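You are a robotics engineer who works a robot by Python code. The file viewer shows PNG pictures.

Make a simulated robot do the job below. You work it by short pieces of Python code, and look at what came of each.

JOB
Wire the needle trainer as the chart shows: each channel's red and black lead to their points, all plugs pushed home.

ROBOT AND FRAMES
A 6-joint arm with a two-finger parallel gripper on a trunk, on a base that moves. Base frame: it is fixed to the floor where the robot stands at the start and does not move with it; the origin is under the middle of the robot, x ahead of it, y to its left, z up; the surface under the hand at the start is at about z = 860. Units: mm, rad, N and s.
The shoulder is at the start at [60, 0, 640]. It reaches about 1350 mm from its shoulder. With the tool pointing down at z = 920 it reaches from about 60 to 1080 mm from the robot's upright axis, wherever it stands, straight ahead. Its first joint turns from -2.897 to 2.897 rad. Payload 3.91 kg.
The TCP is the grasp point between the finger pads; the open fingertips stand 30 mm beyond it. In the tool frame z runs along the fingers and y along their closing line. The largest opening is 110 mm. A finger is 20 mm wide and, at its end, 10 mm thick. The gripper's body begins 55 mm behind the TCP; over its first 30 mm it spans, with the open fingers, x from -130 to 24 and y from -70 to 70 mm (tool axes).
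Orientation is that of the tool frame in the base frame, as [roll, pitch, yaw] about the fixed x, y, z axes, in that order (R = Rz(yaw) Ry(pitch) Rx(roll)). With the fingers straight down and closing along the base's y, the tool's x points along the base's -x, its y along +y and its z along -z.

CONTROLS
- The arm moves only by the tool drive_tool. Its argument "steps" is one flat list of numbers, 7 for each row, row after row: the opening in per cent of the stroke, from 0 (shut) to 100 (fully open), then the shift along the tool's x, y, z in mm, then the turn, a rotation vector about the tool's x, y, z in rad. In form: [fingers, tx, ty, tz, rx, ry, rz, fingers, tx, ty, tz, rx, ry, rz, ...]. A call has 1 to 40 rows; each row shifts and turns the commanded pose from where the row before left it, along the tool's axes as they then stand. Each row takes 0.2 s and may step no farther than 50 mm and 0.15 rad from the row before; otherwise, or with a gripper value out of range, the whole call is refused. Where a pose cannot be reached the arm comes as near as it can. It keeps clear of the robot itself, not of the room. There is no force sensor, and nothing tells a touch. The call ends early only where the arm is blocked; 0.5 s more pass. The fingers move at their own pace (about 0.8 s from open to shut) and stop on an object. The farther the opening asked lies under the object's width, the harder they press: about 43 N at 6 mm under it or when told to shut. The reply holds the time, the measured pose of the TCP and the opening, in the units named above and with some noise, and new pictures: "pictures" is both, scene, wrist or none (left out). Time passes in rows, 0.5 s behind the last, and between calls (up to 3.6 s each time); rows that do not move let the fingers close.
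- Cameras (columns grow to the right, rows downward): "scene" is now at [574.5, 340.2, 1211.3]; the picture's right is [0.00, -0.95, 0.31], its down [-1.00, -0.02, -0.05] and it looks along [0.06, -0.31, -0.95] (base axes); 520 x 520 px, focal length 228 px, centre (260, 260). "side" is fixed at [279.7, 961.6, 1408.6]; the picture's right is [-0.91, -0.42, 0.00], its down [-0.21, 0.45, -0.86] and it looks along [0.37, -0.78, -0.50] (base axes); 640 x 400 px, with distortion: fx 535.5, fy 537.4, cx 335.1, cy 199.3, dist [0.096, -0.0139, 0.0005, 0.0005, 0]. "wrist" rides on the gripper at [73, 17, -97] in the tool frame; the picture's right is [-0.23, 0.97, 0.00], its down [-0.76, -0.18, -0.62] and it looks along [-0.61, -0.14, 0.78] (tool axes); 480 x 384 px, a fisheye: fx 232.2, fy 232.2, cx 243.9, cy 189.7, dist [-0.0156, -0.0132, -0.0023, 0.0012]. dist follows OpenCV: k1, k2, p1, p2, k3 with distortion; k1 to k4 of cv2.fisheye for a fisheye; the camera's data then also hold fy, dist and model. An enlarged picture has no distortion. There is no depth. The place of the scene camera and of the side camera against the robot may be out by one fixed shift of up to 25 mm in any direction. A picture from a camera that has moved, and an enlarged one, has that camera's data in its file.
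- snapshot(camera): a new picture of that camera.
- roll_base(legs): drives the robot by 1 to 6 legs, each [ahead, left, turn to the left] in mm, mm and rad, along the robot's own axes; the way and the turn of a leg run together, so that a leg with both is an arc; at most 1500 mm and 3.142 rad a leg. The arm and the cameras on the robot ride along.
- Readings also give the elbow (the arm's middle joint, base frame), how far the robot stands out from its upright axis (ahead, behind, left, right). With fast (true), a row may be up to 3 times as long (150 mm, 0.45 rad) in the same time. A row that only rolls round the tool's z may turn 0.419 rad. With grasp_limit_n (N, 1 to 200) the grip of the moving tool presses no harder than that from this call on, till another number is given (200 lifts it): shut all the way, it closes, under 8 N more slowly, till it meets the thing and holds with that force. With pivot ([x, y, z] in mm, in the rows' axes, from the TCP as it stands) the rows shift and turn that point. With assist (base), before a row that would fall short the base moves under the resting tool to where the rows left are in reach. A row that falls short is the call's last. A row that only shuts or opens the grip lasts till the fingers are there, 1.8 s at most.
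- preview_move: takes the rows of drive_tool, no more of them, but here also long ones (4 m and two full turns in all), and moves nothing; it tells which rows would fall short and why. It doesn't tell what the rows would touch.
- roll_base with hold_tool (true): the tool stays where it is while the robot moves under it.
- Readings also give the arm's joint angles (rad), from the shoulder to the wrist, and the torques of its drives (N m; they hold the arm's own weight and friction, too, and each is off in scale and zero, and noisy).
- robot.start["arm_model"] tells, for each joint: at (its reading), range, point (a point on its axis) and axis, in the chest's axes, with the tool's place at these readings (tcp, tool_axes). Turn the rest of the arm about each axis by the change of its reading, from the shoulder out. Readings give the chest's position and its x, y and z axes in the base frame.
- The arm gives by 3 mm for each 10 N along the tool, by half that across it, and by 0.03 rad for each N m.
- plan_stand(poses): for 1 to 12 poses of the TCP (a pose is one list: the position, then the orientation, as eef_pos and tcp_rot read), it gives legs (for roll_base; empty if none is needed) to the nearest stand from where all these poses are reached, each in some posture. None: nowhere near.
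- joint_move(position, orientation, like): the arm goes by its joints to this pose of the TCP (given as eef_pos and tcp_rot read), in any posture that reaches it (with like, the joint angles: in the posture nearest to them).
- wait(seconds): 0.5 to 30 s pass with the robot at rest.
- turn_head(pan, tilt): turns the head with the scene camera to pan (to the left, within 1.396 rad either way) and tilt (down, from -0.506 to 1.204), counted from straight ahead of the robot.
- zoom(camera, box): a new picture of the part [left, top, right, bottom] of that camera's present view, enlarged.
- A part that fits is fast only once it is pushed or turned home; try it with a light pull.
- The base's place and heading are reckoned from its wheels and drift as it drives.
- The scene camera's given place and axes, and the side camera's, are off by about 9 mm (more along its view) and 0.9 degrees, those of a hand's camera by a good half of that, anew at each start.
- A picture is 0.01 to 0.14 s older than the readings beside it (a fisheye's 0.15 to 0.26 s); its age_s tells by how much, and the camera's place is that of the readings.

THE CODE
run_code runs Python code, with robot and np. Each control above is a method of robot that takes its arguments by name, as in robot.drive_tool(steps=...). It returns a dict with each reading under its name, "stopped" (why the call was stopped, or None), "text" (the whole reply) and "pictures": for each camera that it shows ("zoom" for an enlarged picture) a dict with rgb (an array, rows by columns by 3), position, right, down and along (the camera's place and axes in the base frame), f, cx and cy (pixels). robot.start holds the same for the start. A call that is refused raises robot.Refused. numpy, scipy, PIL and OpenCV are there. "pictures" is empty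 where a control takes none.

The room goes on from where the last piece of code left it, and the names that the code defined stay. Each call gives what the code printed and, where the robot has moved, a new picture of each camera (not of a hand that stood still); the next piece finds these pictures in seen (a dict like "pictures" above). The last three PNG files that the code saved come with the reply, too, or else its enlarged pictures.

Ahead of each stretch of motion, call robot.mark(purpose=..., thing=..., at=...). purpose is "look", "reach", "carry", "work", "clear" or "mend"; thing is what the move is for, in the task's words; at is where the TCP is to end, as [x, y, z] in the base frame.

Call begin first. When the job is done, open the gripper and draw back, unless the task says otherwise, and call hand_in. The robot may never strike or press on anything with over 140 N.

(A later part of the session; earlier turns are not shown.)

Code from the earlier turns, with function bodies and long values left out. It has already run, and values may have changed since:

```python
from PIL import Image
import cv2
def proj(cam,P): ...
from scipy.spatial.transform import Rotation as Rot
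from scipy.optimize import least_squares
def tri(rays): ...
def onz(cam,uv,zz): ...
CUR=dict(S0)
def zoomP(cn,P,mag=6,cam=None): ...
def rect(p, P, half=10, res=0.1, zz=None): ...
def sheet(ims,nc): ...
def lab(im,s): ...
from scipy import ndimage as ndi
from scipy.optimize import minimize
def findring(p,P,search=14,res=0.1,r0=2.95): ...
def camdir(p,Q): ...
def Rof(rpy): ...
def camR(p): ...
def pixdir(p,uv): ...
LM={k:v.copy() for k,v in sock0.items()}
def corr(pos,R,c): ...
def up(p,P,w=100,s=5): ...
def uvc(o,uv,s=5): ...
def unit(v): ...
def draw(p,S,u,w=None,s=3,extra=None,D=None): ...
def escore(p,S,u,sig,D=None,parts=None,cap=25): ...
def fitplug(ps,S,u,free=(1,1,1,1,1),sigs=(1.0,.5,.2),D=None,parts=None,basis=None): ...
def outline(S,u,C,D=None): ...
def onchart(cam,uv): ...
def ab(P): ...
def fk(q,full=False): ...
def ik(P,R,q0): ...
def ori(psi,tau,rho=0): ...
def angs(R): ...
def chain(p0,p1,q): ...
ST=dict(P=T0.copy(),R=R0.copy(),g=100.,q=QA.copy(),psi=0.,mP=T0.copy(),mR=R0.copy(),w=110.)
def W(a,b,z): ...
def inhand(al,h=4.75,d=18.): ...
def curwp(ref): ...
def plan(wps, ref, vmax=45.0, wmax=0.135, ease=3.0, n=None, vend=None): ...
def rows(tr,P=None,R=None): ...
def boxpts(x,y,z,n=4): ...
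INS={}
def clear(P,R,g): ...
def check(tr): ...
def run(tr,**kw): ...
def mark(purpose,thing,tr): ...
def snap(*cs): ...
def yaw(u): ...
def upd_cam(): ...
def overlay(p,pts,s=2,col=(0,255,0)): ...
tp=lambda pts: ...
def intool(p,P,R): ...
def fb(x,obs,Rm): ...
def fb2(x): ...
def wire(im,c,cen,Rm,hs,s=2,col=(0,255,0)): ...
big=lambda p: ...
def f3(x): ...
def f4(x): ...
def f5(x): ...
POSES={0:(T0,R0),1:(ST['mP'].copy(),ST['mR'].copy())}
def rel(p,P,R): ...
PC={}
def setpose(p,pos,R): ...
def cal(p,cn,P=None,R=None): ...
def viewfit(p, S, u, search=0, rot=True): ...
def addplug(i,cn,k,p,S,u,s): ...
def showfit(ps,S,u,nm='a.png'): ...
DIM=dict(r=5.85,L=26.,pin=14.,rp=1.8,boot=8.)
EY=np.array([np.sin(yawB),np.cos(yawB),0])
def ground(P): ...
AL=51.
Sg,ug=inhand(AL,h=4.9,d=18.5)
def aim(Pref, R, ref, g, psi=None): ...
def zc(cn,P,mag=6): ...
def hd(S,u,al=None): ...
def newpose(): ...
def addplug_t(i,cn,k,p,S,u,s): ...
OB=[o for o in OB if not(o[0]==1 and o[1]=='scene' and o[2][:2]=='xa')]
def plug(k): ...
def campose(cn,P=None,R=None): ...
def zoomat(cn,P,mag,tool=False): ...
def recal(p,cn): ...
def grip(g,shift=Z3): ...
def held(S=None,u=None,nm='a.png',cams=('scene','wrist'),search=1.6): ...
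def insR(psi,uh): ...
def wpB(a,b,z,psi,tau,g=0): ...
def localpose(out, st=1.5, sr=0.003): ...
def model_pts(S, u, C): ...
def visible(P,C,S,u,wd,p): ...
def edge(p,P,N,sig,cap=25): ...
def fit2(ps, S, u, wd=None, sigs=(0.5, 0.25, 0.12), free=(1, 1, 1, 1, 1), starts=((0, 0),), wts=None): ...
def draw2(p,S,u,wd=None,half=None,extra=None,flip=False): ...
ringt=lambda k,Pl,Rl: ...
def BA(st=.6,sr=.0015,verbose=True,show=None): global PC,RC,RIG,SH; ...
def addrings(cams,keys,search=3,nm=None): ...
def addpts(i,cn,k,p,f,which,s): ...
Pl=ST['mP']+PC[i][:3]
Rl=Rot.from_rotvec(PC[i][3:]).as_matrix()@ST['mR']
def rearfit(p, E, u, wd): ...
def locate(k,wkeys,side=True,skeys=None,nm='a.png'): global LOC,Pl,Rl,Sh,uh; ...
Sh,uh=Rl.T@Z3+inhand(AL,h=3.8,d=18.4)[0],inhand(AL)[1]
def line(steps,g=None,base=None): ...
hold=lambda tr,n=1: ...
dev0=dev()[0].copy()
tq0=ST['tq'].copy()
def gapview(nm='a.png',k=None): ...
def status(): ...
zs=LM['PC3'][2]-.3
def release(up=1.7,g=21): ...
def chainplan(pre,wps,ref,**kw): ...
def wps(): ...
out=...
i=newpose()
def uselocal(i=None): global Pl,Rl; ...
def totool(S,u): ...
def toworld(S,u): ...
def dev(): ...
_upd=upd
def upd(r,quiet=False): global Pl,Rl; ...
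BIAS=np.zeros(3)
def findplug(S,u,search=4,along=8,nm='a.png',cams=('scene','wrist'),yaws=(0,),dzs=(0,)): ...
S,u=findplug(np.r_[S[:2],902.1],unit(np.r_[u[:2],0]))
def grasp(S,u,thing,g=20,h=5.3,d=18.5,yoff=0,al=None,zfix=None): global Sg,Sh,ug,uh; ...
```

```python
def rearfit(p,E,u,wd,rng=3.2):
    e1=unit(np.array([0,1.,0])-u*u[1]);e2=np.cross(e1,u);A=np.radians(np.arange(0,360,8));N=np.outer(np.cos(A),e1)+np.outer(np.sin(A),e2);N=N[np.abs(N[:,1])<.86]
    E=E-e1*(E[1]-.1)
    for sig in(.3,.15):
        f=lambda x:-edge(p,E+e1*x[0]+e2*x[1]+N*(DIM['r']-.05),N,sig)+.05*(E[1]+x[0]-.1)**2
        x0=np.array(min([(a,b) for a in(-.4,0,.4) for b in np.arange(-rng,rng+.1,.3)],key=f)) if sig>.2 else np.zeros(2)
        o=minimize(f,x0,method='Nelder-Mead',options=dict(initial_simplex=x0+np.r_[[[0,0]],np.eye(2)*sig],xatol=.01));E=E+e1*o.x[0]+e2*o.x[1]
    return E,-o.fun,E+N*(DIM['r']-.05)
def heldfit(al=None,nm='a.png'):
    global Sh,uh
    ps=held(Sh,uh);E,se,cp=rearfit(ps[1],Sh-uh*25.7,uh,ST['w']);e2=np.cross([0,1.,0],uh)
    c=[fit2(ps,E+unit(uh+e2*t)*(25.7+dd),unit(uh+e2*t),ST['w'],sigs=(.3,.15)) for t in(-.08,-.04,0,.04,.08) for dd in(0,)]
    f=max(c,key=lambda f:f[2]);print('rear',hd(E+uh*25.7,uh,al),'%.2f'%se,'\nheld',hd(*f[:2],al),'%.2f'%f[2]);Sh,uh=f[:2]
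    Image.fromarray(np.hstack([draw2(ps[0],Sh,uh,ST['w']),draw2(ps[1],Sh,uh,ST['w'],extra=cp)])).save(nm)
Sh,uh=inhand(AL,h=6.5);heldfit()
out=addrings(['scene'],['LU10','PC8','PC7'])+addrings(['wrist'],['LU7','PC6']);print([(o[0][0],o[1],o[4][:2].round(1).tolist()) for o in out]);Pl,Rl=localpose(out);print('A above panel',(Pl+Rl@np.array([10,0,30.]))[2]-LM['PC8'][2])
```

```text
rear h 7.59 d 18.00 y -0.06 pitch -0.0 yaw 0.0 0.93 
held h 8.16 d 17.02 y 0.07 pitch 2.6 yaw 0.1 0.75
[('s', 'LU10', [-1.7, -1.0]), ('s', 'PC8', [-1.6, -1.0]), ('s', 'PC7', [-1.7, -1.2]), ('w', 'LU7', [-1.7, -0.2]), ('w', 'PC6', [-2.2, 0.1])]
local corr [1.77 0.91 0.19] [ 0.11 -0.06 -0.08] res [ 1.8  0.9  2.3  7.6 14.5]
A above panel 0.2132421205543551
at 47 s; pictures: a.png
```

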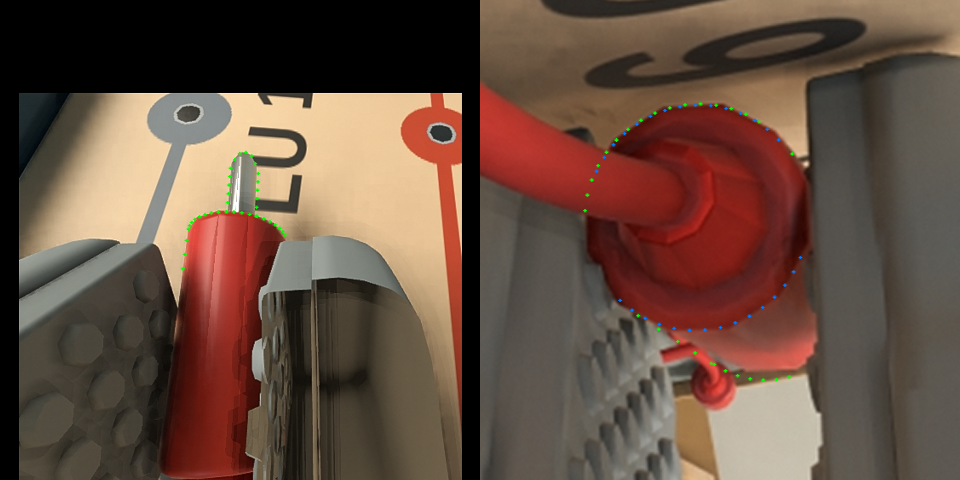

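```python
uselocal();cw=curwp(Sh);R=insR(-97,uh);ta=angs(R)[1];print(angs(R))
def hover(k,R,up=5.,psi=None): return aim(LM[k]+[0,0,DIM['pin']+up],R,Sh,0,psi)
wp=hover('R1',R,6)
tr=hold(plan([cw+[0,2,25,0,3,0,0],wpB(505,450,1030,-92,-20),wpB(505,620,1125,-97,25),wpB(545,755,1065,-97,ta),wpB(600,765,985,-97,ta),wp+np.r_[EY*22+[0,0,12],0,0,0,0],wp],Sh,vmax=30,ease=4),2);check(tr)
mark('carry','red lead to the red socket of channel 1',tr);r=run(tr,pictures='both')
```

```text
[-97.12  41.62  -0.19]
31 rows; max step 29.4 mm 0.128 rad; joint margin 0.12 at (2, 4); max dq 0.09 {'body': (30.8, 0), 'head': (25.9, 28), 'cam': (19.5, 0), 'wrist': (73.9, 28), 'fing': (2.3, 0)}
t 52.9 tcp [693.4 581.3 960.6] meas-cmd [ 0.32 -2.45 -1.88] rot [-0.25  0.15  0.07] w 10.4 stopped None
at 53 s; pictures: scene, wrist, side
```

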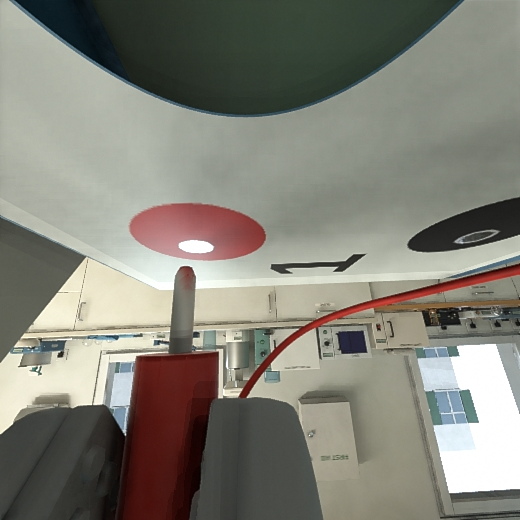

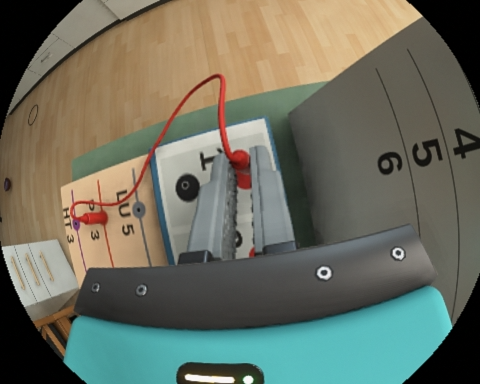

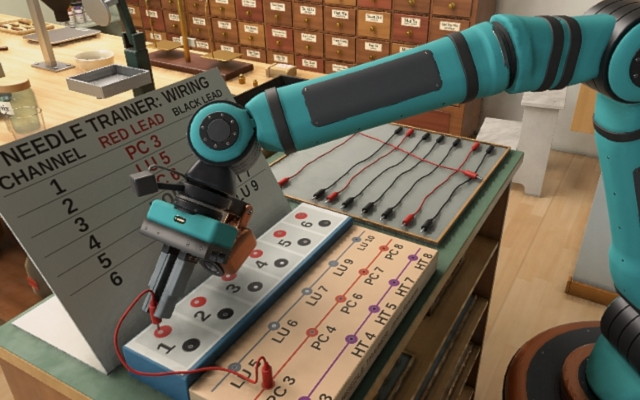

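```python
for c in seen: CUR[c]=seen[c]
err=locate('R1',['B1','LU5','HT3'],skeys=['R1','B1'])
```

```text
[('s', 'R1', [1.3, 1.0]), ('s', 'B1', [0.2, 1.0]), ('w', 'B1', [0.4, -1.3]), ('w', 'LU5', [0.1, -1.3]), ('w', 'HT3', [-0.2, -1.5])]
local corr [-1.05 -0.14 -0.65] [ 0.66 -0.14 -0.32] res [0.9 8.8 9.9 3.2 0.9]
scene only: h 7.01 d 17.03 y 0.47 pitch 2.7 yaw -0.4 1.14 rear 0.86 
joint: h 7.90 d 16.94 y 0.22 pitch 1.4 yaw 0.0 res [1.  0.4 0.2 1.4 1.5]
tip-socket [1.78 0.54 2.87] axis deg [-0.02  1.9 ]
at 53 s; pictures: a.png
```

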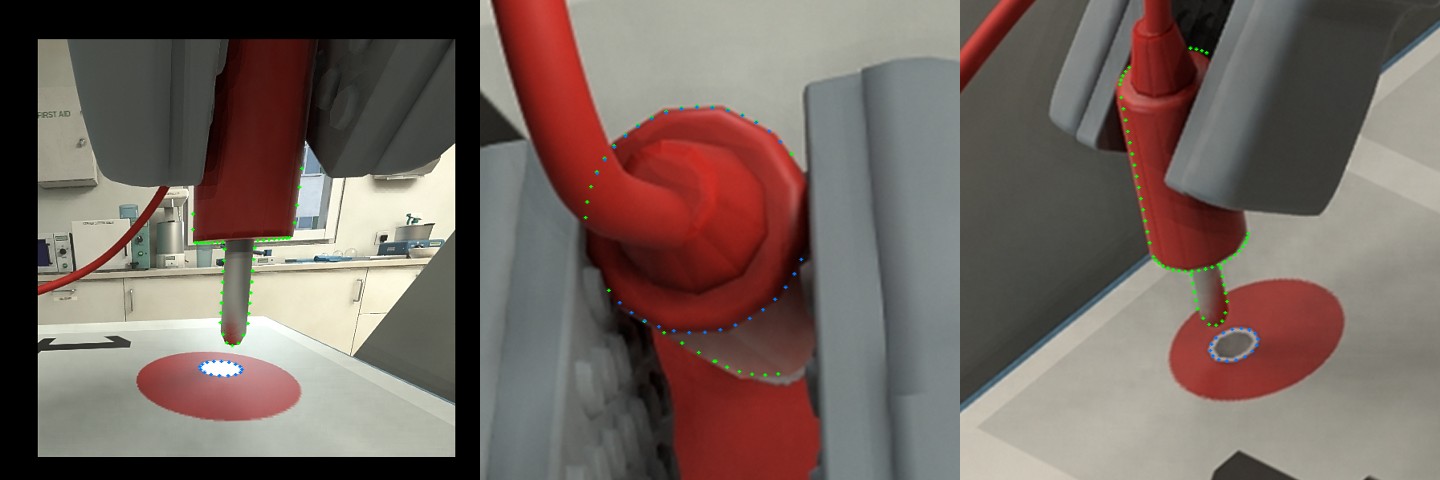

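```python
def gapnow(): return (ST['mP']+ST['mR']@Sh)[2]-zs
def insert(k,err,thing,over=7.,tilt=(0,0),pull=True):
    global dev0,tq0,zs
    dev0=(ST['mP']-ST['P']).copy();tq0=ST['tq'].copy();zs=(ST['mP']+ST['mR']@Sh)[2]-err[2]-DIM['pin']
    tipt=Sh+uh*DIM['pin'];T=ST['P']+ST['R']@tipt;R=Rot.from_rotvec(np.radians([-tilt[1],tilt[0],0])).as_matrix()@ST['R']
    at=lambda z,f=1.:(T+[-err[0]*f,-err[1]*f,-z]-R@tipt,R,0.,ST['psi'])
    e=err[2];zz=[max(0,(e-2.5)*.5),max(0,e-2),e-.5,e+1.5,e+4,e+6]
    tr=[at(zz[0],.9)]+[at(z) for z in zz[1:]];mark('work',thing,[at(e+14)]);run(tr,pictures='none');st2()
    if (ST['mP']-ST['P']-dev0)[2]>3.2: print('NOT ENTERED');return False
    tr=[at(e+z) for z in(9,12,14.1,14.1+over*.4,14.1+over*.75,14.1+over)];run(hold(tr),pictures='none');st2();ims=[gapview()]
    g1=gapnow();d1=(ST['mP']-ST['P']-dev0)[2]
    if g1>.6 or d1<4: print('NOT HOME?');return False
    if pull: return pulltest(thing,ims)
def st2(): print('   gap %.2f'%gapnow(),'give',ST['mP']-ST['P']-dev0,'torque',(ST['tq']-tq0)[1:3])
def pulltest(thing,ims=[]):
    g1=gapnow();d1=(ST['mP']-ST['P']-dev0)[2];up=d1+2.3
    tr=hold(line([(0,0,up*f) for f in(.35,.7,.9,1)]));mark('work','light pull on the '+thing,tr);run(tr,pictures='none');st2()
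    Image.fromarray(np.hstack(ims+[gapview()])).save('a.png');ok=gapnow()-g1<1.;print('HOLDS' if ok else 'CAME UP');return ok
ok=insert('R1',err,'red plug in channel 1',tilt=(0,1.0))
```

```text
t 54.5 tcp [691.3 581.6 955.1] meas-cmd [-0.   -2.43  1.15] rot [ 0.01 -0.29  0.07] w 10.4 stopped None
   gap 11.24 give [-0.32  0.02  3.03] torque [0.88 0.88]
t 56.0 tcp [691.5 581.6 942.9] meas-cmd [ 0.2  -2.43  4.05] rot [ 0.32 -0.1  -0.08] w 10.4 stopped None
   gap -0.86 give [-0.12  0.02  5.93] torque [7.31 5.8 ]
t 57.1 tcp [692.6 583.1 944.2] meas-cmd [ 1.3  -0.93 -2.88] rot [-0.51  0.18  0.01] w 10.4 stopped None
   gap 0.14 give [ 0.98  1.52 -1.  ] torque [-5.13 -3.39]
CAME UP
at 57 s; pictures: scene, wrist, side, a.png
```

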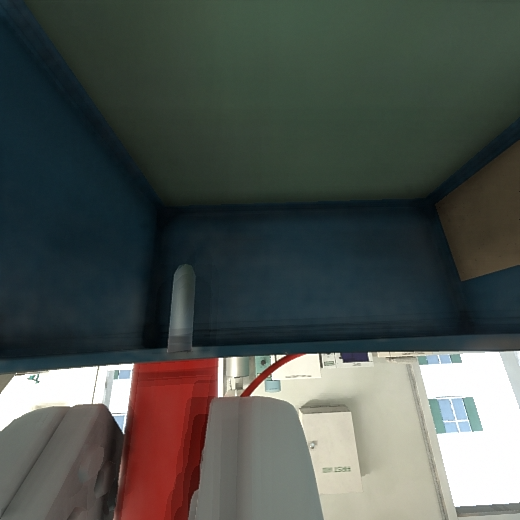

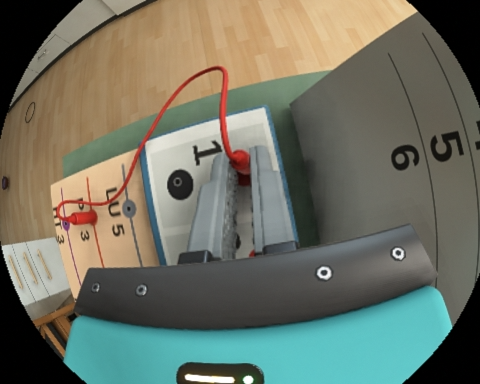

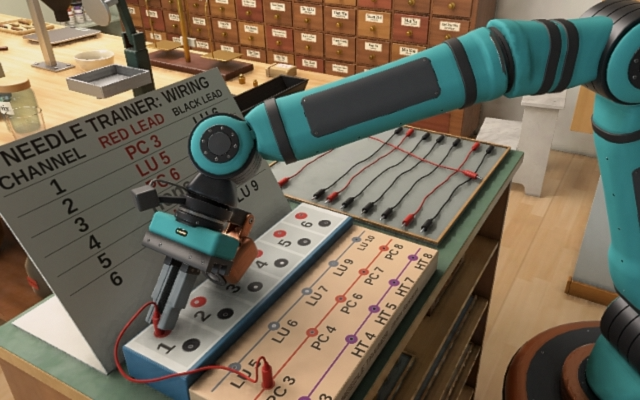

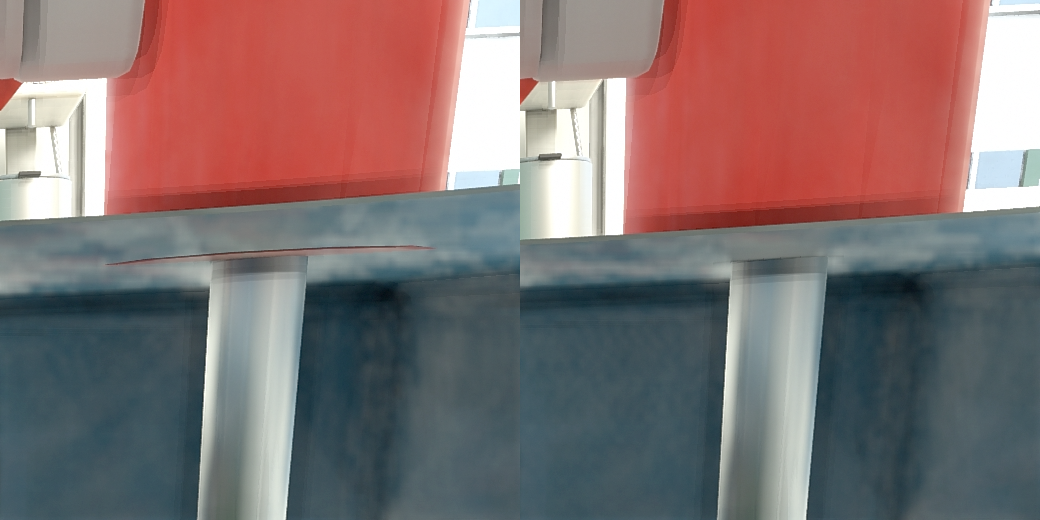

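```python
INS['R1']=1
def fly(S,u,mids,thing,up=38,g=26,rel=2.,psi=None,al=None,vmax=45):
    global Sg,ug
    al=al or AL;Sg,ug=inhand(al,h=5.,d=18.5);u=unit(np.r_[u[:2],0]);psi=yaw(u) if psi is None else psi
    def wps():
        cw=curwp(Sg);zt=ST['R'][:,2]
        return [cw+np.r_[-zt*22+[0,0,22],0,0,0,0]]+mids+[np.r_[S+[0,0,up]+[1,2,0],psi,-al,0,g]]
    pre=release(rel);tr=hold(chainplan(pre,wps,Sg,vmax=vmax),2);mg,cl=check(tr);assert mg>0.01
    return tr
def goclear(tr,done,thing):
    # let go and draw back, then reach: one flowing call
    robot.mark(purpose='reach',thing=thing+' (after letting go of the '+done+')',at=[round(float(v),1) for v in tr[-1][0]]);return run(tr,pictures='both')
S,u=plug('f3')
tr=fly(S,u,[wpB(600,480,1040,-96,20,24),wpB(650,100,1000,-96,-30,26)],'')
r=goclear(tr,'red plug in channel 1','plug of the top black lead')
```

```text
29 rows; max step 43.5 mm 0.108 rad; joint margin 0.34 at (16, 4); max dq 0.10 {'body': (40.6, 0), 'head': (9.9, 0), 'cam': (56.2, 28), 'wrist': (69.7, 2), 'fing': (5.3, 0)}
t 63.7 tcp [ 663.2 -202.2  932. ] meas-cmd [ 1.08 -2.28  0.46] rot [ 0.3   0.03 -0.03] w 28.6 stopped None
at 64 s; pictures: scene, wrist, side
```

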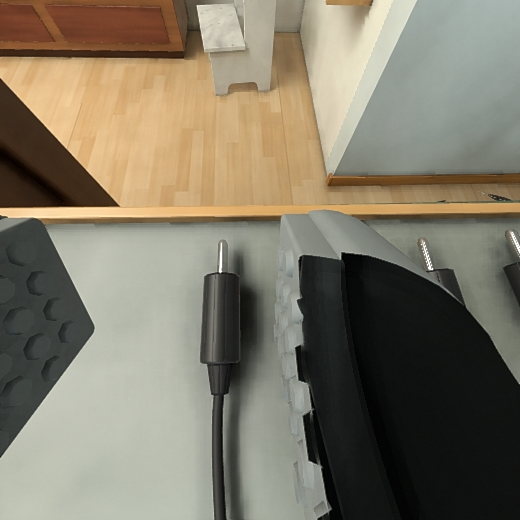

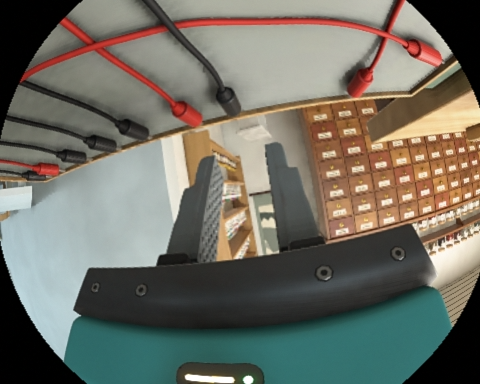

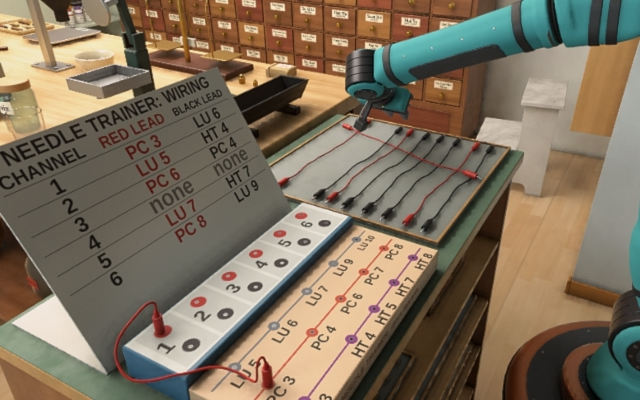

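```python
for c in seen: CUR[c]=seen[c]
def seat(keys,nm='b.png',cam='side'):
    ims=[]
    for k in keys:
        p=zc(cam,LM[k]+[0,0,15]);S0_=LM[k].copy();dn=np.array([0,0,-1.]);P,N=model_pts(S0_,dn,p['position']);m=(P[:,2]>S0_[2]-.1)&visible(P,p['position'],S0_,dn,None,p);P=P[m];N=N[m]
        rt=unit(np.cross(dn,p['position']-S0_))
        c=[(edge(p,P+[0,0,z]+rt*x,N,.15),z,x) for z in np.arange(-1.5,4,.1) for x in np.arange(-.8,.9,.2)];s,z,x=max(c);print(k,'shoulder above ring %.1f (side %.1f, score %.2f)'%(z,x,s))
        u0,v0=proj(p,S0_+[0,0,14])[0];w=32*p['f']/((S0_-p['position'])@p['along']);sc=200/w
        im=cv2.warpAffine(p['rgb'],np.array([[sc,0,-(u0-w)*sc+(sc-1)/2],[0,sc,-(v0-w)*sc+(sc-1)/2]]),(400,400),flags=cv2.INTER_CUBIC)
        for q in (proj(p,P)-[u0-w,v0-w])*sc-.5: cv2.circle(im,(int(q[0]*16),int(q[1]*16)),12,(0,255,0),-1,cv2.LINE_AA,4)
        ims.append(lab(im,k))
    Image.fromarray(sheet(ims,min(5,len(ims)))).save(nm)
seat(['PC3','R1'])
S,u=findplug(*plug('f3'),search=3,along=4,dzs=(-1,1))
```

```text
PC3 shoulder above ring -0.7 (side 0.2, score 0.63)
R1 shoulder above ring 0.0 (side 0.4, score 0.53)
plug [ 658.01 -237.5   872.38] ab [ 677.52 -174.19] yaw -95.9 pitch 1.3 score 0.61 mid z 872.04 | h -33.20 d 18.93 y -1.46 pitch 1.6 yaw 0.1
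at 64 s; pictures: b.png, a.png
```

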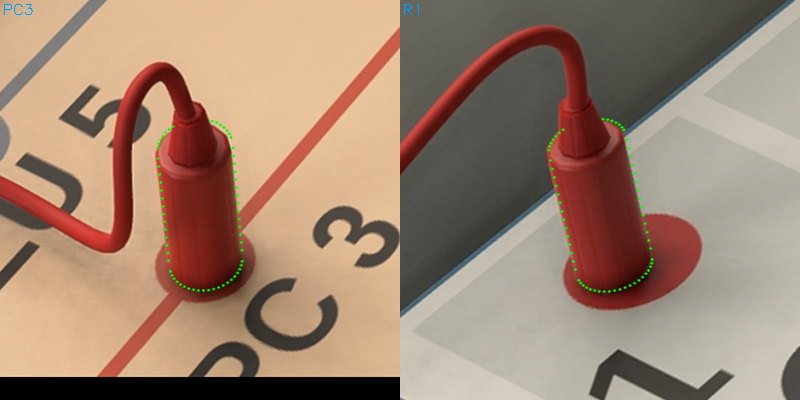

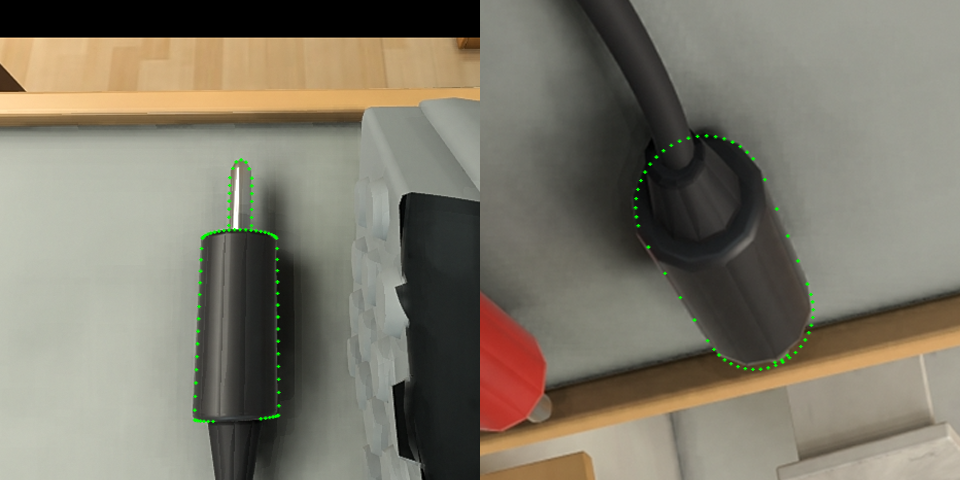

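```python
def grasp(S,u,thing,g=19,h=5.0,d=18.5,yoff=0,al=None,zfix=None):
    global Sg,ug,Sh,uh
    al=al or AL;Sg,ug=inhand(al,h=h,d=d);uf=unit(np.r_[u[:2],0]);R=ori(yaw(uf),-al);C=S-u*15
    if zfix is not None: C[2]=zfix
    psi=yaw(uf)+360*round((ST['psi']-yaw(uf))/360)
    wp=aim(C+uf*15+R[:,1]*yoff,R,Sg,g,psi);dz=curwp(Sg)[2]-wp[2]
    tr=plan(([wp+[0,0,16,0,0,0,0]] if dz>22 else [])+[wp],Sg,vmax=13);mg,cl=check(tr);assert mg>0
    p,r_,_,ps=tr[-1];tr+=[(p,r_,g,ps),(p-R[:,1]*yoff*.9,r_,9.,ps),(p-R[:,1]*yoff*.9,r_,0.,ps)]
    mark('reach',thing,tr);r=run(tr,pictures='both');Sh,uh=inhand(al,h=5.3,d=d)
    snap('wrist','scene');heldfit(al)
grasp(S,u,'plug of the black lead for channel 1',g=17)
```

```text
6 rows; max step 10.7 mm 0.002 rad; joint margin 0.64 at (5, 2); max dq 0.02 {'body': (42.7, 5), 'head': (94.1, 5), 'cam': (17.2, 5), 'wrist': (83.4, 5), 'fing': (0.5, 5)}
t 65.8 tcp [ 660.8 -201.4  893.9] meas-cmd [ 0.22 -1.51  0.67] rot [-0.17 -0.09 -0.16] w 10.8 stopped None
rear h 4.87 d 18.50 y 0.18 pitch -0.0 yaw 0.0 0.71 
held h 4.79 d 18.26 y 0.11 pitch -0.3 yaw -0.5 0.74
at 66 s; pictures: scene, wrist, side, a.png
```

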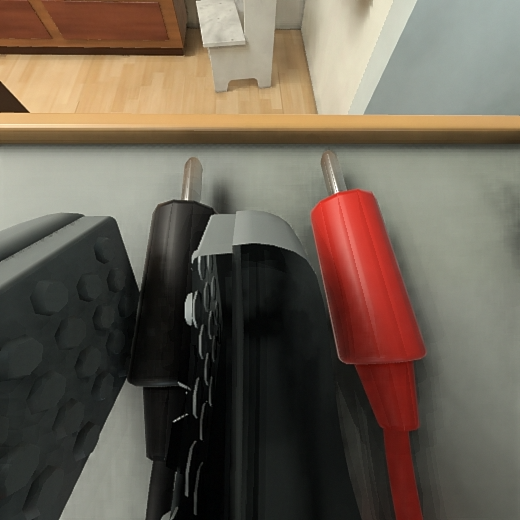

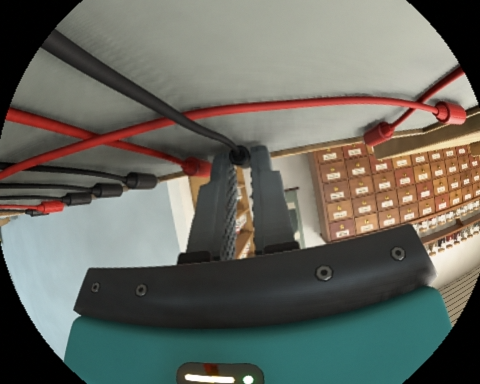

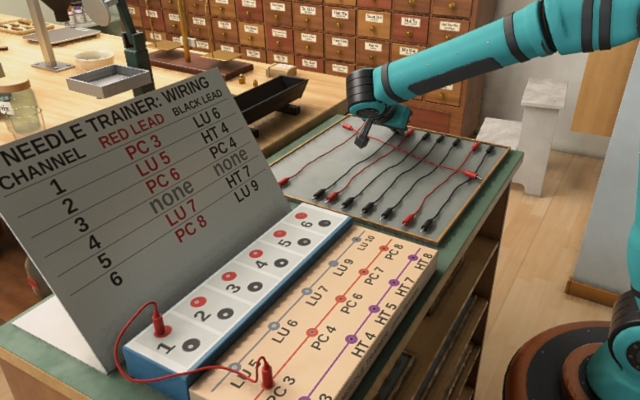

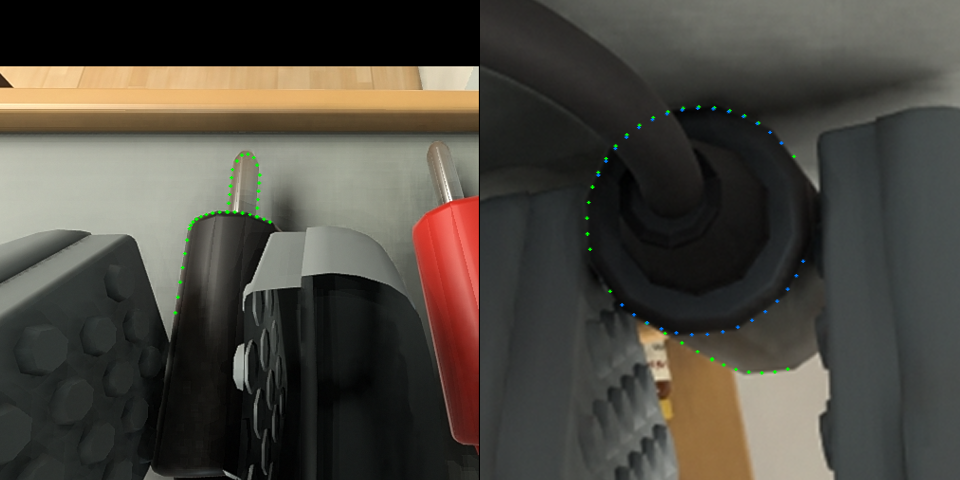

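```python
def swing(tr,ref,zfree=1195):
    P=np.array([p+r@ref for p,r,_,_ in tr]);t=np.arange(len(P))*.2;tt=np.arange(0,t[-1],.01);X=np.array([np.interp(tt,t,P[:,j]) for j in range(3)]).T
    X=ndi.uniform_filter1d(X,25,axis=0);on=np.where(X[:,2]>zfree)[0];x=X[on[0],:2].copy();v=np.zeros(2);amp=0
    for j in range(on[0],on[-1]):
        v+=(-31.6*(x-X[j,:2])-.9*v*0.5)*.01;x+=v*.01;amp=max(amp,np.linalg.norm(x-X[j,:2]))
    print('hanging %.1f s, max swing %.0f, at the end'%((on[-1]-on[0])*.01,amp),x-X[on[-1],:2])
def carry1(k,lane,lay,tail,psi,thing,go=True,v1=34,v2=20,top=None):
    uselocal();cw=curwp(Sh);R=insR(psi,uh);ta=angs(R)[1];a0,b0,_=ab(cw[:3]);p0=cw[3]
    up=[cw+[0,3,28,0,0,0,0]]+(top or [wpB(a0,b0+75,1005,p0,-35),wpB(a0,b0+205,1130,p0,0),wpB(a0*.85+lay[0]*.15,b0+335,1200,-96,28),wpB(a0*.55+lay[0]*.45,270,1252,-96,ta)])+[wpB(lay[0]+12,lay[1]-48,1245,-96,ta)]
    t1=plan(up,Sh,vmax=v1,ease=6)
    wp=hover(k,R,7)
    t2=chainplan(t1,lambda:[wpB(lay[0],lay[1]-18,1212,-96,ta),wpB(lay[0]-10,lay[1]+28,1160,-94,ta)]+[wpB(a,b,z,ps,ta) for a,b,z,ps in tail]+[wp],Sh,vmax=v2,ease=4)[len(t1):]
    t2=hold(t2,2);mg,cl=check(t1+t2);swing(t1+[t1[-1]]*3+t2,Sh);assert mg>.02
    if go:
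        mark('carry',thing,t2);run(t1,pictures='none');run(t2,pictures='both')
    return t1,t2
t1,t2=carry1('B1',678,(510,388),[(505,520,1058,-84),(548,618,975,-73)],-70,'black lead to the black socket of channel 1')
```

```text
58 rows; max step 33.1 mm 0.121 rad; joint margin 0.22 at (14, 4); max dq 0.12 {'body': (45.5, 0), 'head': (33.9, 55), 'cam': (20.0, 0), 'wrist': (68.1, 57), 'fing': (3.3, 0)}
hanging 3.8 s, max swing 25, at the end [ 0.26 -5.38]
t 72.5 tcp [ 549.3  264.9 1281.7] meas-cmd [-0.26 -2.57  1.3 ] rot [-0.1   0.17  0.24] w 10.8 stopped None
t 78.7 tcp [649.3 584.4 964.7] meas-cmd [-1.17 -2.54 -1.3 ] rot [ 0.12 -0.06 -0.32] w 10.8 stopped None
at 79 s; pictures: scene, wrist, side
```

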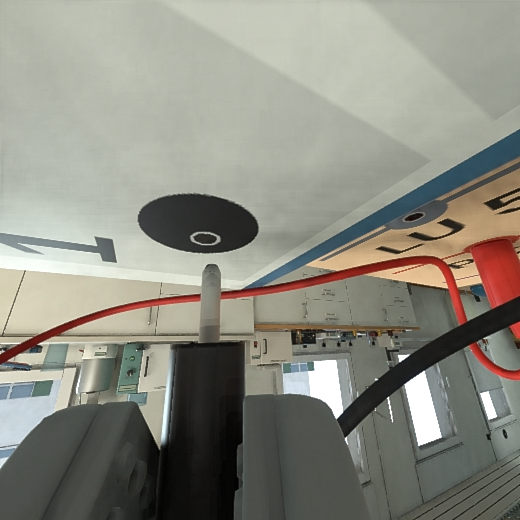

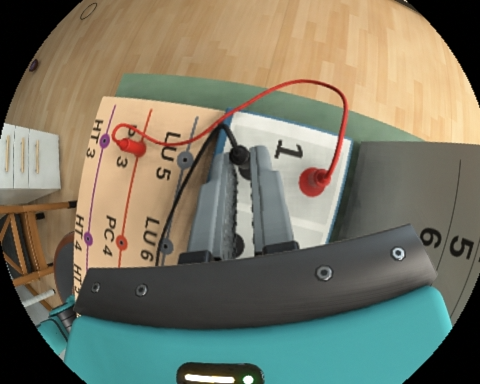

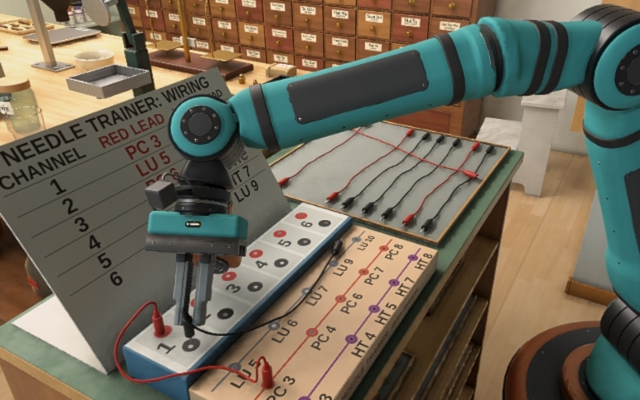

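```python
for c in seen: CUR[c]=seen[c]
err=locate('B1',['LU5','HT3','PC4','HT4'],skeys=['B1','LU5'])
def sideplug(uv,zz,nm='b.png',yaws=range(-130,-59,10)):
    # plug lying flat, seen by the side camera only
    c=cal(CUR['side'],'side');C=onz(c,uv,zz);p=zc('side',C);cand=[]
    for y in yaws:
        u=np.array([np.cos(np.radians(y)),np.sin(np.radians(y)),0]);S=C+u*13;P,N=model_pts(S,u,p['position']);m=visible(P,p['position'],S,u,None,p);P=P[m];N=N[m];e=np.cross([0,0,1.],u)
        cand+=[(edge(p,P+e*a+u*b,N,.6),S+e*a+u*b,u) for a in np.arange(-5,5.1,1) for b in np.arange(-8,8.1,1.6)]
    s,S,u=max(cand,key=lambda c:c[0]);S,u,s=fitplug([p],S,u,free=(1,1,0,1,0),sigs=(.5,.2))
    Image.fromarray(draw(p,S,u)).save(nm);print('free plug',S,'ab',ab(S)[:2],'yaw %.1f score %.2f'%(yaw(u),s));return S,u
Sf,uf=sideplug((338,247),902.0)
```

```text
[('s', 'B1', [-0.1, 1.4]), ('s', 'LU5', [-0.7, 0.9]), ('w', 'LU5', [0.3, 0.2]), ('w', 'HT3', [0.2, 0.1]), ('w', 'PC4', [0.2, -0.1]), ('w', 'HT4', [0.0, -0.0])]
local corr [-0.13 -0.46 -0.6 ] [ 0.11  0.15 -0.07] res [2.5 2.2 2.2 0.3 1.  0.6]
scene only: h 1.50 d 18.01 y 0.15 pitch 1.9 yaw 0.7 0.92 rear 0.98 
joint: h 4.62 d 17.58 y 0.09 pitch -1.1 yaw 0.0 res [4.  2.  0.8 0.3 2.6]
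tip-socket [-1.55 -0.52  5.28] axis deg [0.04 1.27]
free plug [573.39 321.5  902.  ] ab [540.41 374.3 ] yaw -80.8 score 0.70
at 79 s; pictures: a.png, b.png
```

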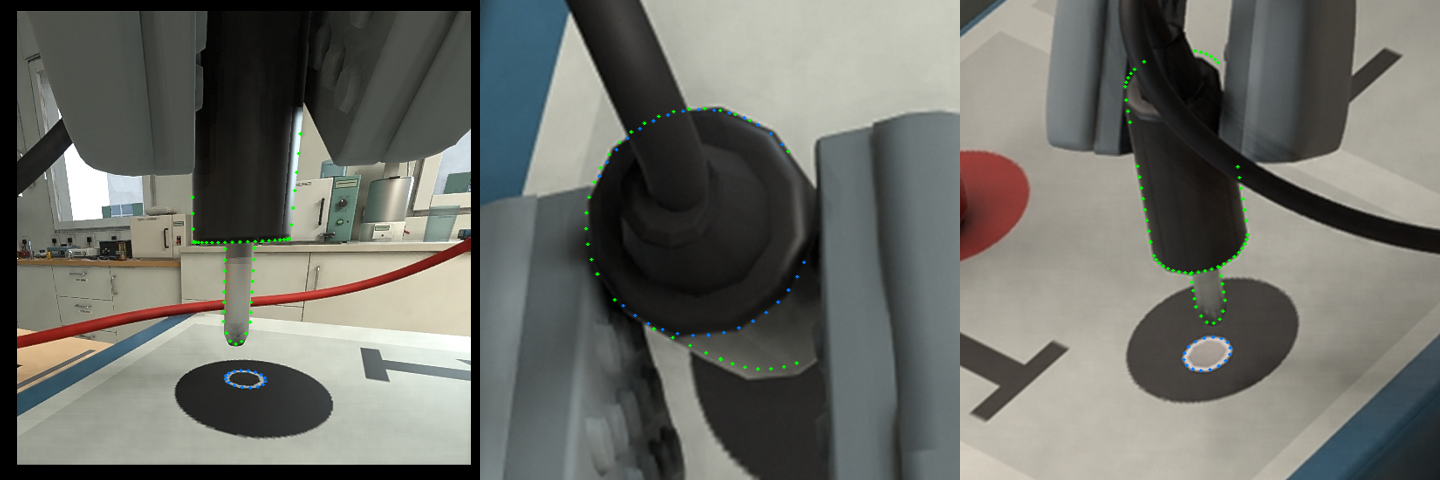

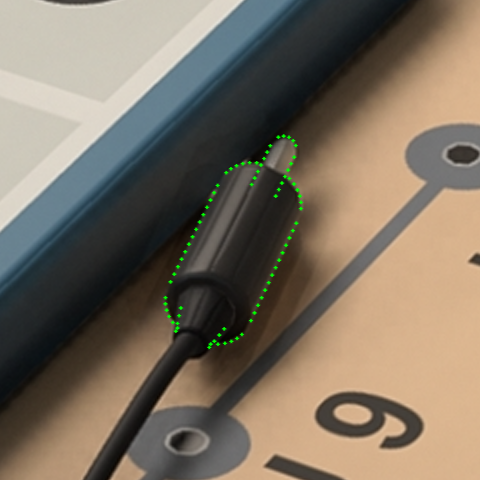

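```python
def locate(k,wkeys,side=True,skeys=None,nm='a.png'):
    global Sh,uh,Pl,Rl,LOC
    out=addrings(['scene'],skeys or [k])+addrings(['wrist'],wkeys);print([(o[0][0],o[1],o[4][:2].round(1).tolist()) for o in out])
    out=[(c,kk,d,s*(1 if (c,kk)==('scene',k) else 2),q) for c,kk,d,s,q in out]
    Pl,Rl=localpose(out)
    ps=held(Sh,uh);ps[0]=intool(cal(ps[0],'scene',Pl,Rl),Pl,Rl)
    f0=fit2(ps[:1],Sh,uh,ST['w'],free=(1,1,0,1,0),starts=((0,0),(-.7,0),(.7,0)));E,se,cp=rearfit(ps[1],Sh-uh*(DIM['L']-.3),uh,ST['w'],rng=1.2)
    ob=[(ps[0],f0[0],0,.12),(ps[0],f0[0]+f0[1]*DIM['pin'],DIM['pin'],.12),(ps[1],E,-DIM['L']+.3,.12)]
    if side:
        pz=intool(zc('side',LM[k]+[0,0,20]),Pl,Rl);f2=fit2([pz],Sh,uh,ST['w'],free=(1,1,1,0,0),starts=((0,0),(-.8,0),(.8,0),(0,.8),(0,-.8)));ps.append(pz);print('side score %.2f'%f2[2])
        ob+=[(pz,f2[0],0,.25),(pz,f2[0]+f2[1]*DIM['pin'],DIM['pin'],.25)]
    e1=unit(np.array([0,1.,0])-uh*uh[1]);e2=np.cross(e1,uh);mk=lambda x:(Sh+x[:3],unit(uh+e1*x[3]+e2*x[4]))
    def f(x):
        S,u=mk(x);r=[np.cross(S+u*t-p['position'],unit(Q-p['position']))/s for p,Q,t,s in ob]
        return np.r_[np.ravel(r),x[:3]@e2/.4,u[1]/.01,(S-u*19)[1]/.4,x[4]/.02]
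    o=least_squares(f,np.zeros(5),loss='soft_l1',f_scale=2);Sh,uh=mk(o.x);LOC=(out,ob)
    print('scene %.2f rear %.2f'%(f0[2],se),'joint:',hd(Sh,uh),'res',np.linalg.norm(o.fun[:-4].reshape(-1,3),axis=1).round(1))
    tip=Pl+Rl@(Sh+uh*DIM['pin']);print('tip-socket',tip-LM[k],'axis deg',np.degrees((Rl@uh)[:2]))
    Image.fromarray(np.hstack([draw2(p,Sh,uh,ST['w'],extra=ringt(k,Pl,Rl) if j!=1 else cp,flip=j==0) for j,p in enumerate(ps)])).save(nm)
    return tip-LM[k]
Sh,uh=inhand(AL-0,h=4.8,d=18.2)
err=locate('B1',['LU5','HT3','PC4','HT4'],skeys=['B1','LU5'],nm='b.png')
def st2(): print('   gap %.2f'%gapnow(),'give',ST['mP']-ST['P']-dev0,'force %.1f N'%force())
def force():
    P,R,J=fk(ST['q'],True);r2=np.hypot(*(P-J[1])[:2]);r3=np.hypot(*(P-J[2])[:2]);d=ST['tq']-tq0
    return (d[1]*r2+d[2]*r3)/(r2**2+r3**2)*1000
def insert(k,err,thing,over=8.,tilt=(0,0),pull=True):
    global dev0,tq0,zs
    dev0=(ST['mP']-ST['P']).copy();tq0=ST['tq'].copy();zs=(ST['mP']+ST['mR']@Sh)[2]-err[2]-DIM['pin']
    tipt=Sh+uh*DIM['pin'];T=ST['P']+ST['R']@tipt;R=Rot.from_rotvec(np.radians([-tilt[1],tilt[0],0])).as_matrix()@ST['R']
    at=lambda z,f=1.:(T+[-err[0]*f,-err[1]*f,-z]-R@tipt,R,0.,ST['psi'])
    e=err[2];zz=[max(0,(e-2.5)*.5),max(0,e-2),e-.5,e+1.5,e+4,e+7]
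    tr=[at(zz[0],.9)]+[at(z) for z in zz[1:]];mark('work',thing,[at(e+14)]);run(tr,pictures='none');st2()
    if gapnow()>12.3 or force()>6.5: print('NOT ENTERED');return False
    tr=[at(e+z) for z in(10,12.5,14.5,14.1+over*.45,14.1+over*.8,14.1+over)];run(hold(tr),pictures='none');st2();ims=[gapview()]
    if gapnow()>.6 or force()<6: print('NOT HOME?');return False
    if pull: return pulltest(thing,ims)
def pulltest(thing,ims=[]):
    g1=gapnow();d1=(ST['mP']-ST['P']-dev0)[2];up=d1+1.8
    tr=hold(line([(0,0,up*f) for f in(.35,.7,.9,1)]));mark('work','light pull on the '+thing,tr);run(tr,pictures='none');st2()
    Image.fromarray(np.hstack(ims+[gapview()])).save('a.png');ok=gapnow()-g1<1.4;print('HOLDS' if ok else 'CAME UP');return ok
if np.hypot(*err[:2])<3: ok=insert('B1',err,'black plug in channel 1')
```

```text
[('s', 'B1', [-0.1, 1.4]), ('s', 'LU5', [-0.7, 0.9]), ('w', 'LU5', [0.3, 0.2]), ('w', 'HT3', [0.2, 0.1]), ('w', 'PC4', [0.2, -0.1]), ('w', 'HT4', [0.0, -0.0])]
local corr [-0.03 -0.45 -0.55] [ 0.07  0.14 -0.08] res [0.8 1.4 1.6 0.4 0.7 0.3]
side score 1.00
scene 0.81 rear 0.98 joint: h 4.72 d 17.85 y 0.06 pitch -0.3 yaw -0.1 res [3.4 1.  0.8 0.8 0.8]
tip-socket [-1.35 -1.01  5.05] axis deg [0.21 0.49]
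t 80.3 tcp [651.3 585.  954.4] meas-cmd [-0.52 -2.95  0.44] rot [ 0.12  0.27 -0.12] w 10.8 stopped None
   gap 8.89 give [ 0.65 -0.41  1.75] force 1.7 N
t 81.7 tcp [652.  584.9 944.2] meas-cmd [ 0.18 -3.05  5.34] rot [ 0.82  0.2  -0.09] w 10.8 stopped None
   gap -1.06 give [ 1.35 -0.51  6.65] force 12.8 N
t 82.8 tcp [651.2 585.7 944.8] meas-cmd [-0.62 -2.25 -2.5 ] rot [-0.14  0.32  0.21] w 10.8 stopped None
   gap -0.80 give [ 0.55  0.29 -1.2 ] force -1.9 N
HOLDS
at 83 s; pictures: scene, wrist, side, b.png, a.png
```

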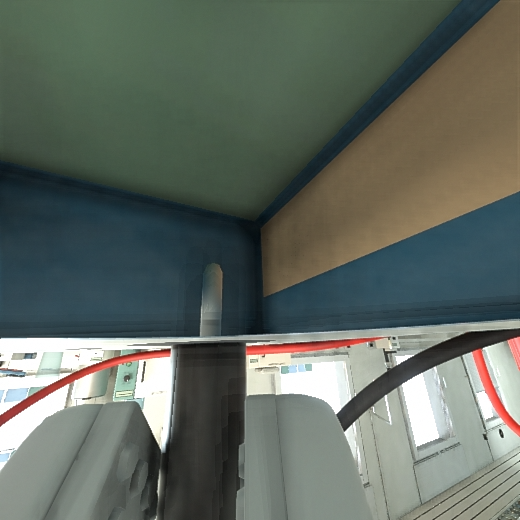

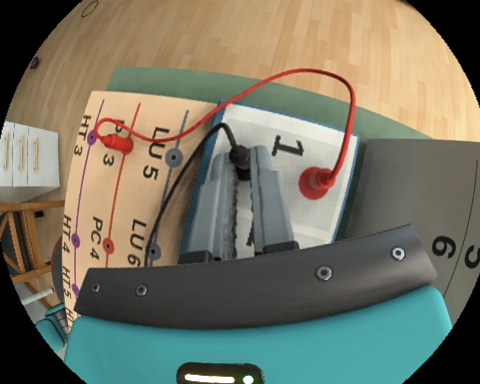

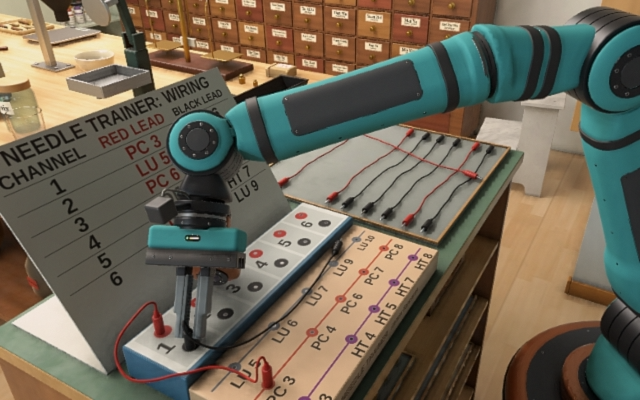

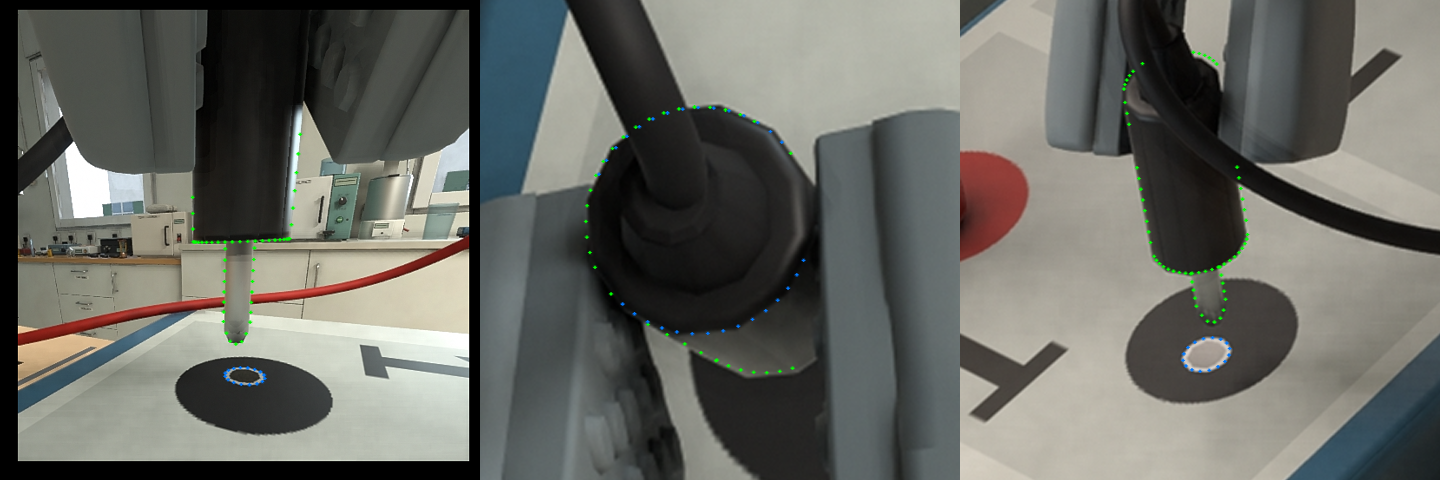

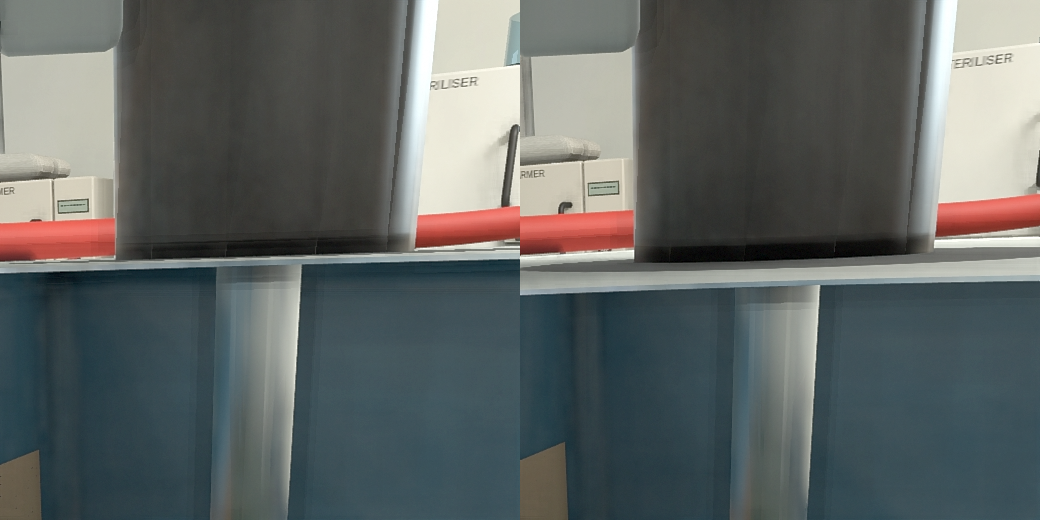

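```python
INS['B1']=1
def letgo(thing,rel=2.,g=20):
    P=ST['P']-[0,0,rel];zt=ST['R'][:,2];d=-zt*20+[0,0,22]
    tr=[(P,ST['R'],float(g),ST['psi'])]*3+[(P+d*f,ST['R'],float(g),ST['psi']) for f in(.12,.45,.82,1)]
    mark('clear',thing,tr);run(tr,pictures='none')
def fly(S,u,mids,thing,up=38,g=26,psi=None,al=None,vmax=45,go=True):
    global Sg,ug
    al=al or AL;Sg,ug=inhand(al,h=5.,d=18.5);u=unit(np.r_[u[:2],0]);psi=yaw(u) if psi is None else psi
    tr=hold(plan(mids+[np.r_[S+[0.5,2,up],psi,-al,0,g]],Sg,vmax=vmax),2);mg,cl=check(tr);assert mg>0.01 and min(c[0] for c in cl.values())>4
    if go: mark('reach',thing,tr);run(tr,pictures='both')
    return tr
letgo('black plug in channel 1')
tr=fly(Sf,uf,[wpB(560,520,1005,-76,0,24)],'other plug of the black lead of channel 1',up=34)
snap('scene','wrist')
def refpose(skeys,wkeys):
    global Pl,Rl
    out=addrings(['scene'],skeys)+addrings(['wrist'],wkeys);print([(o[0][0],o[1],o[4][:2].round(1).tolist()) for o in out])
    if len(out)>1: Pl,Rl=localpose([(c,kk,d,s*2,q) for c,kk,d,s,q in out])
refpose(['LU10','LU9','PC8','B6'],['PC7'])
S,u=findplug(Sf,uf,search=3,along=4)
```

```text
t 85.0 tcp [656.5 574.3 982. ] meas-cmd [ 0.48 -1.83 -0.87] rot [-0.11 -0.1   0.46] w 21.8 stopped None
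17 rows; max step 27.8 mm 0.132 rad; joint margin 0.17 at (14, 4); max dq 0.13 {'body': (63.1, 14), 'head': (56.5, 0), 'cam': (51.9, 16), 'wrist': (74.2, 0), 'fing': (20.5, 14)}
t 88.6 tcp [568.1 355.9 957.9] meas-cmd [-0.14 -2.67  0.25] rot [-0.14  0.18 -0.22] w 28.6 stopped None
[('s', 'LU10', [0.7, -1.7]), ('s', 'LU9', [1.0, -2.4]), ('s', 'PC8', [1.1, -1.8]), ('s', 'B6', [0.0, -1.6]), ('w', 'PC7', [0.7, -1.4])]
local corr [-0.8   2.29  0.53] [-0.11 -0.1   0.06] res [0.4 2.2 0.3 0.2 2.5]
plug [573.27 321.71 902.21] ab [540.26 374.5 ] yaw -81.1 pitch 0.0 score 0.66 mid z 902.21 | h -29.66 d 19.70 y 0.34 pitch -0.2 yaw -0.1
at 89 s; pictures: scene, wrist, side, a.png
```

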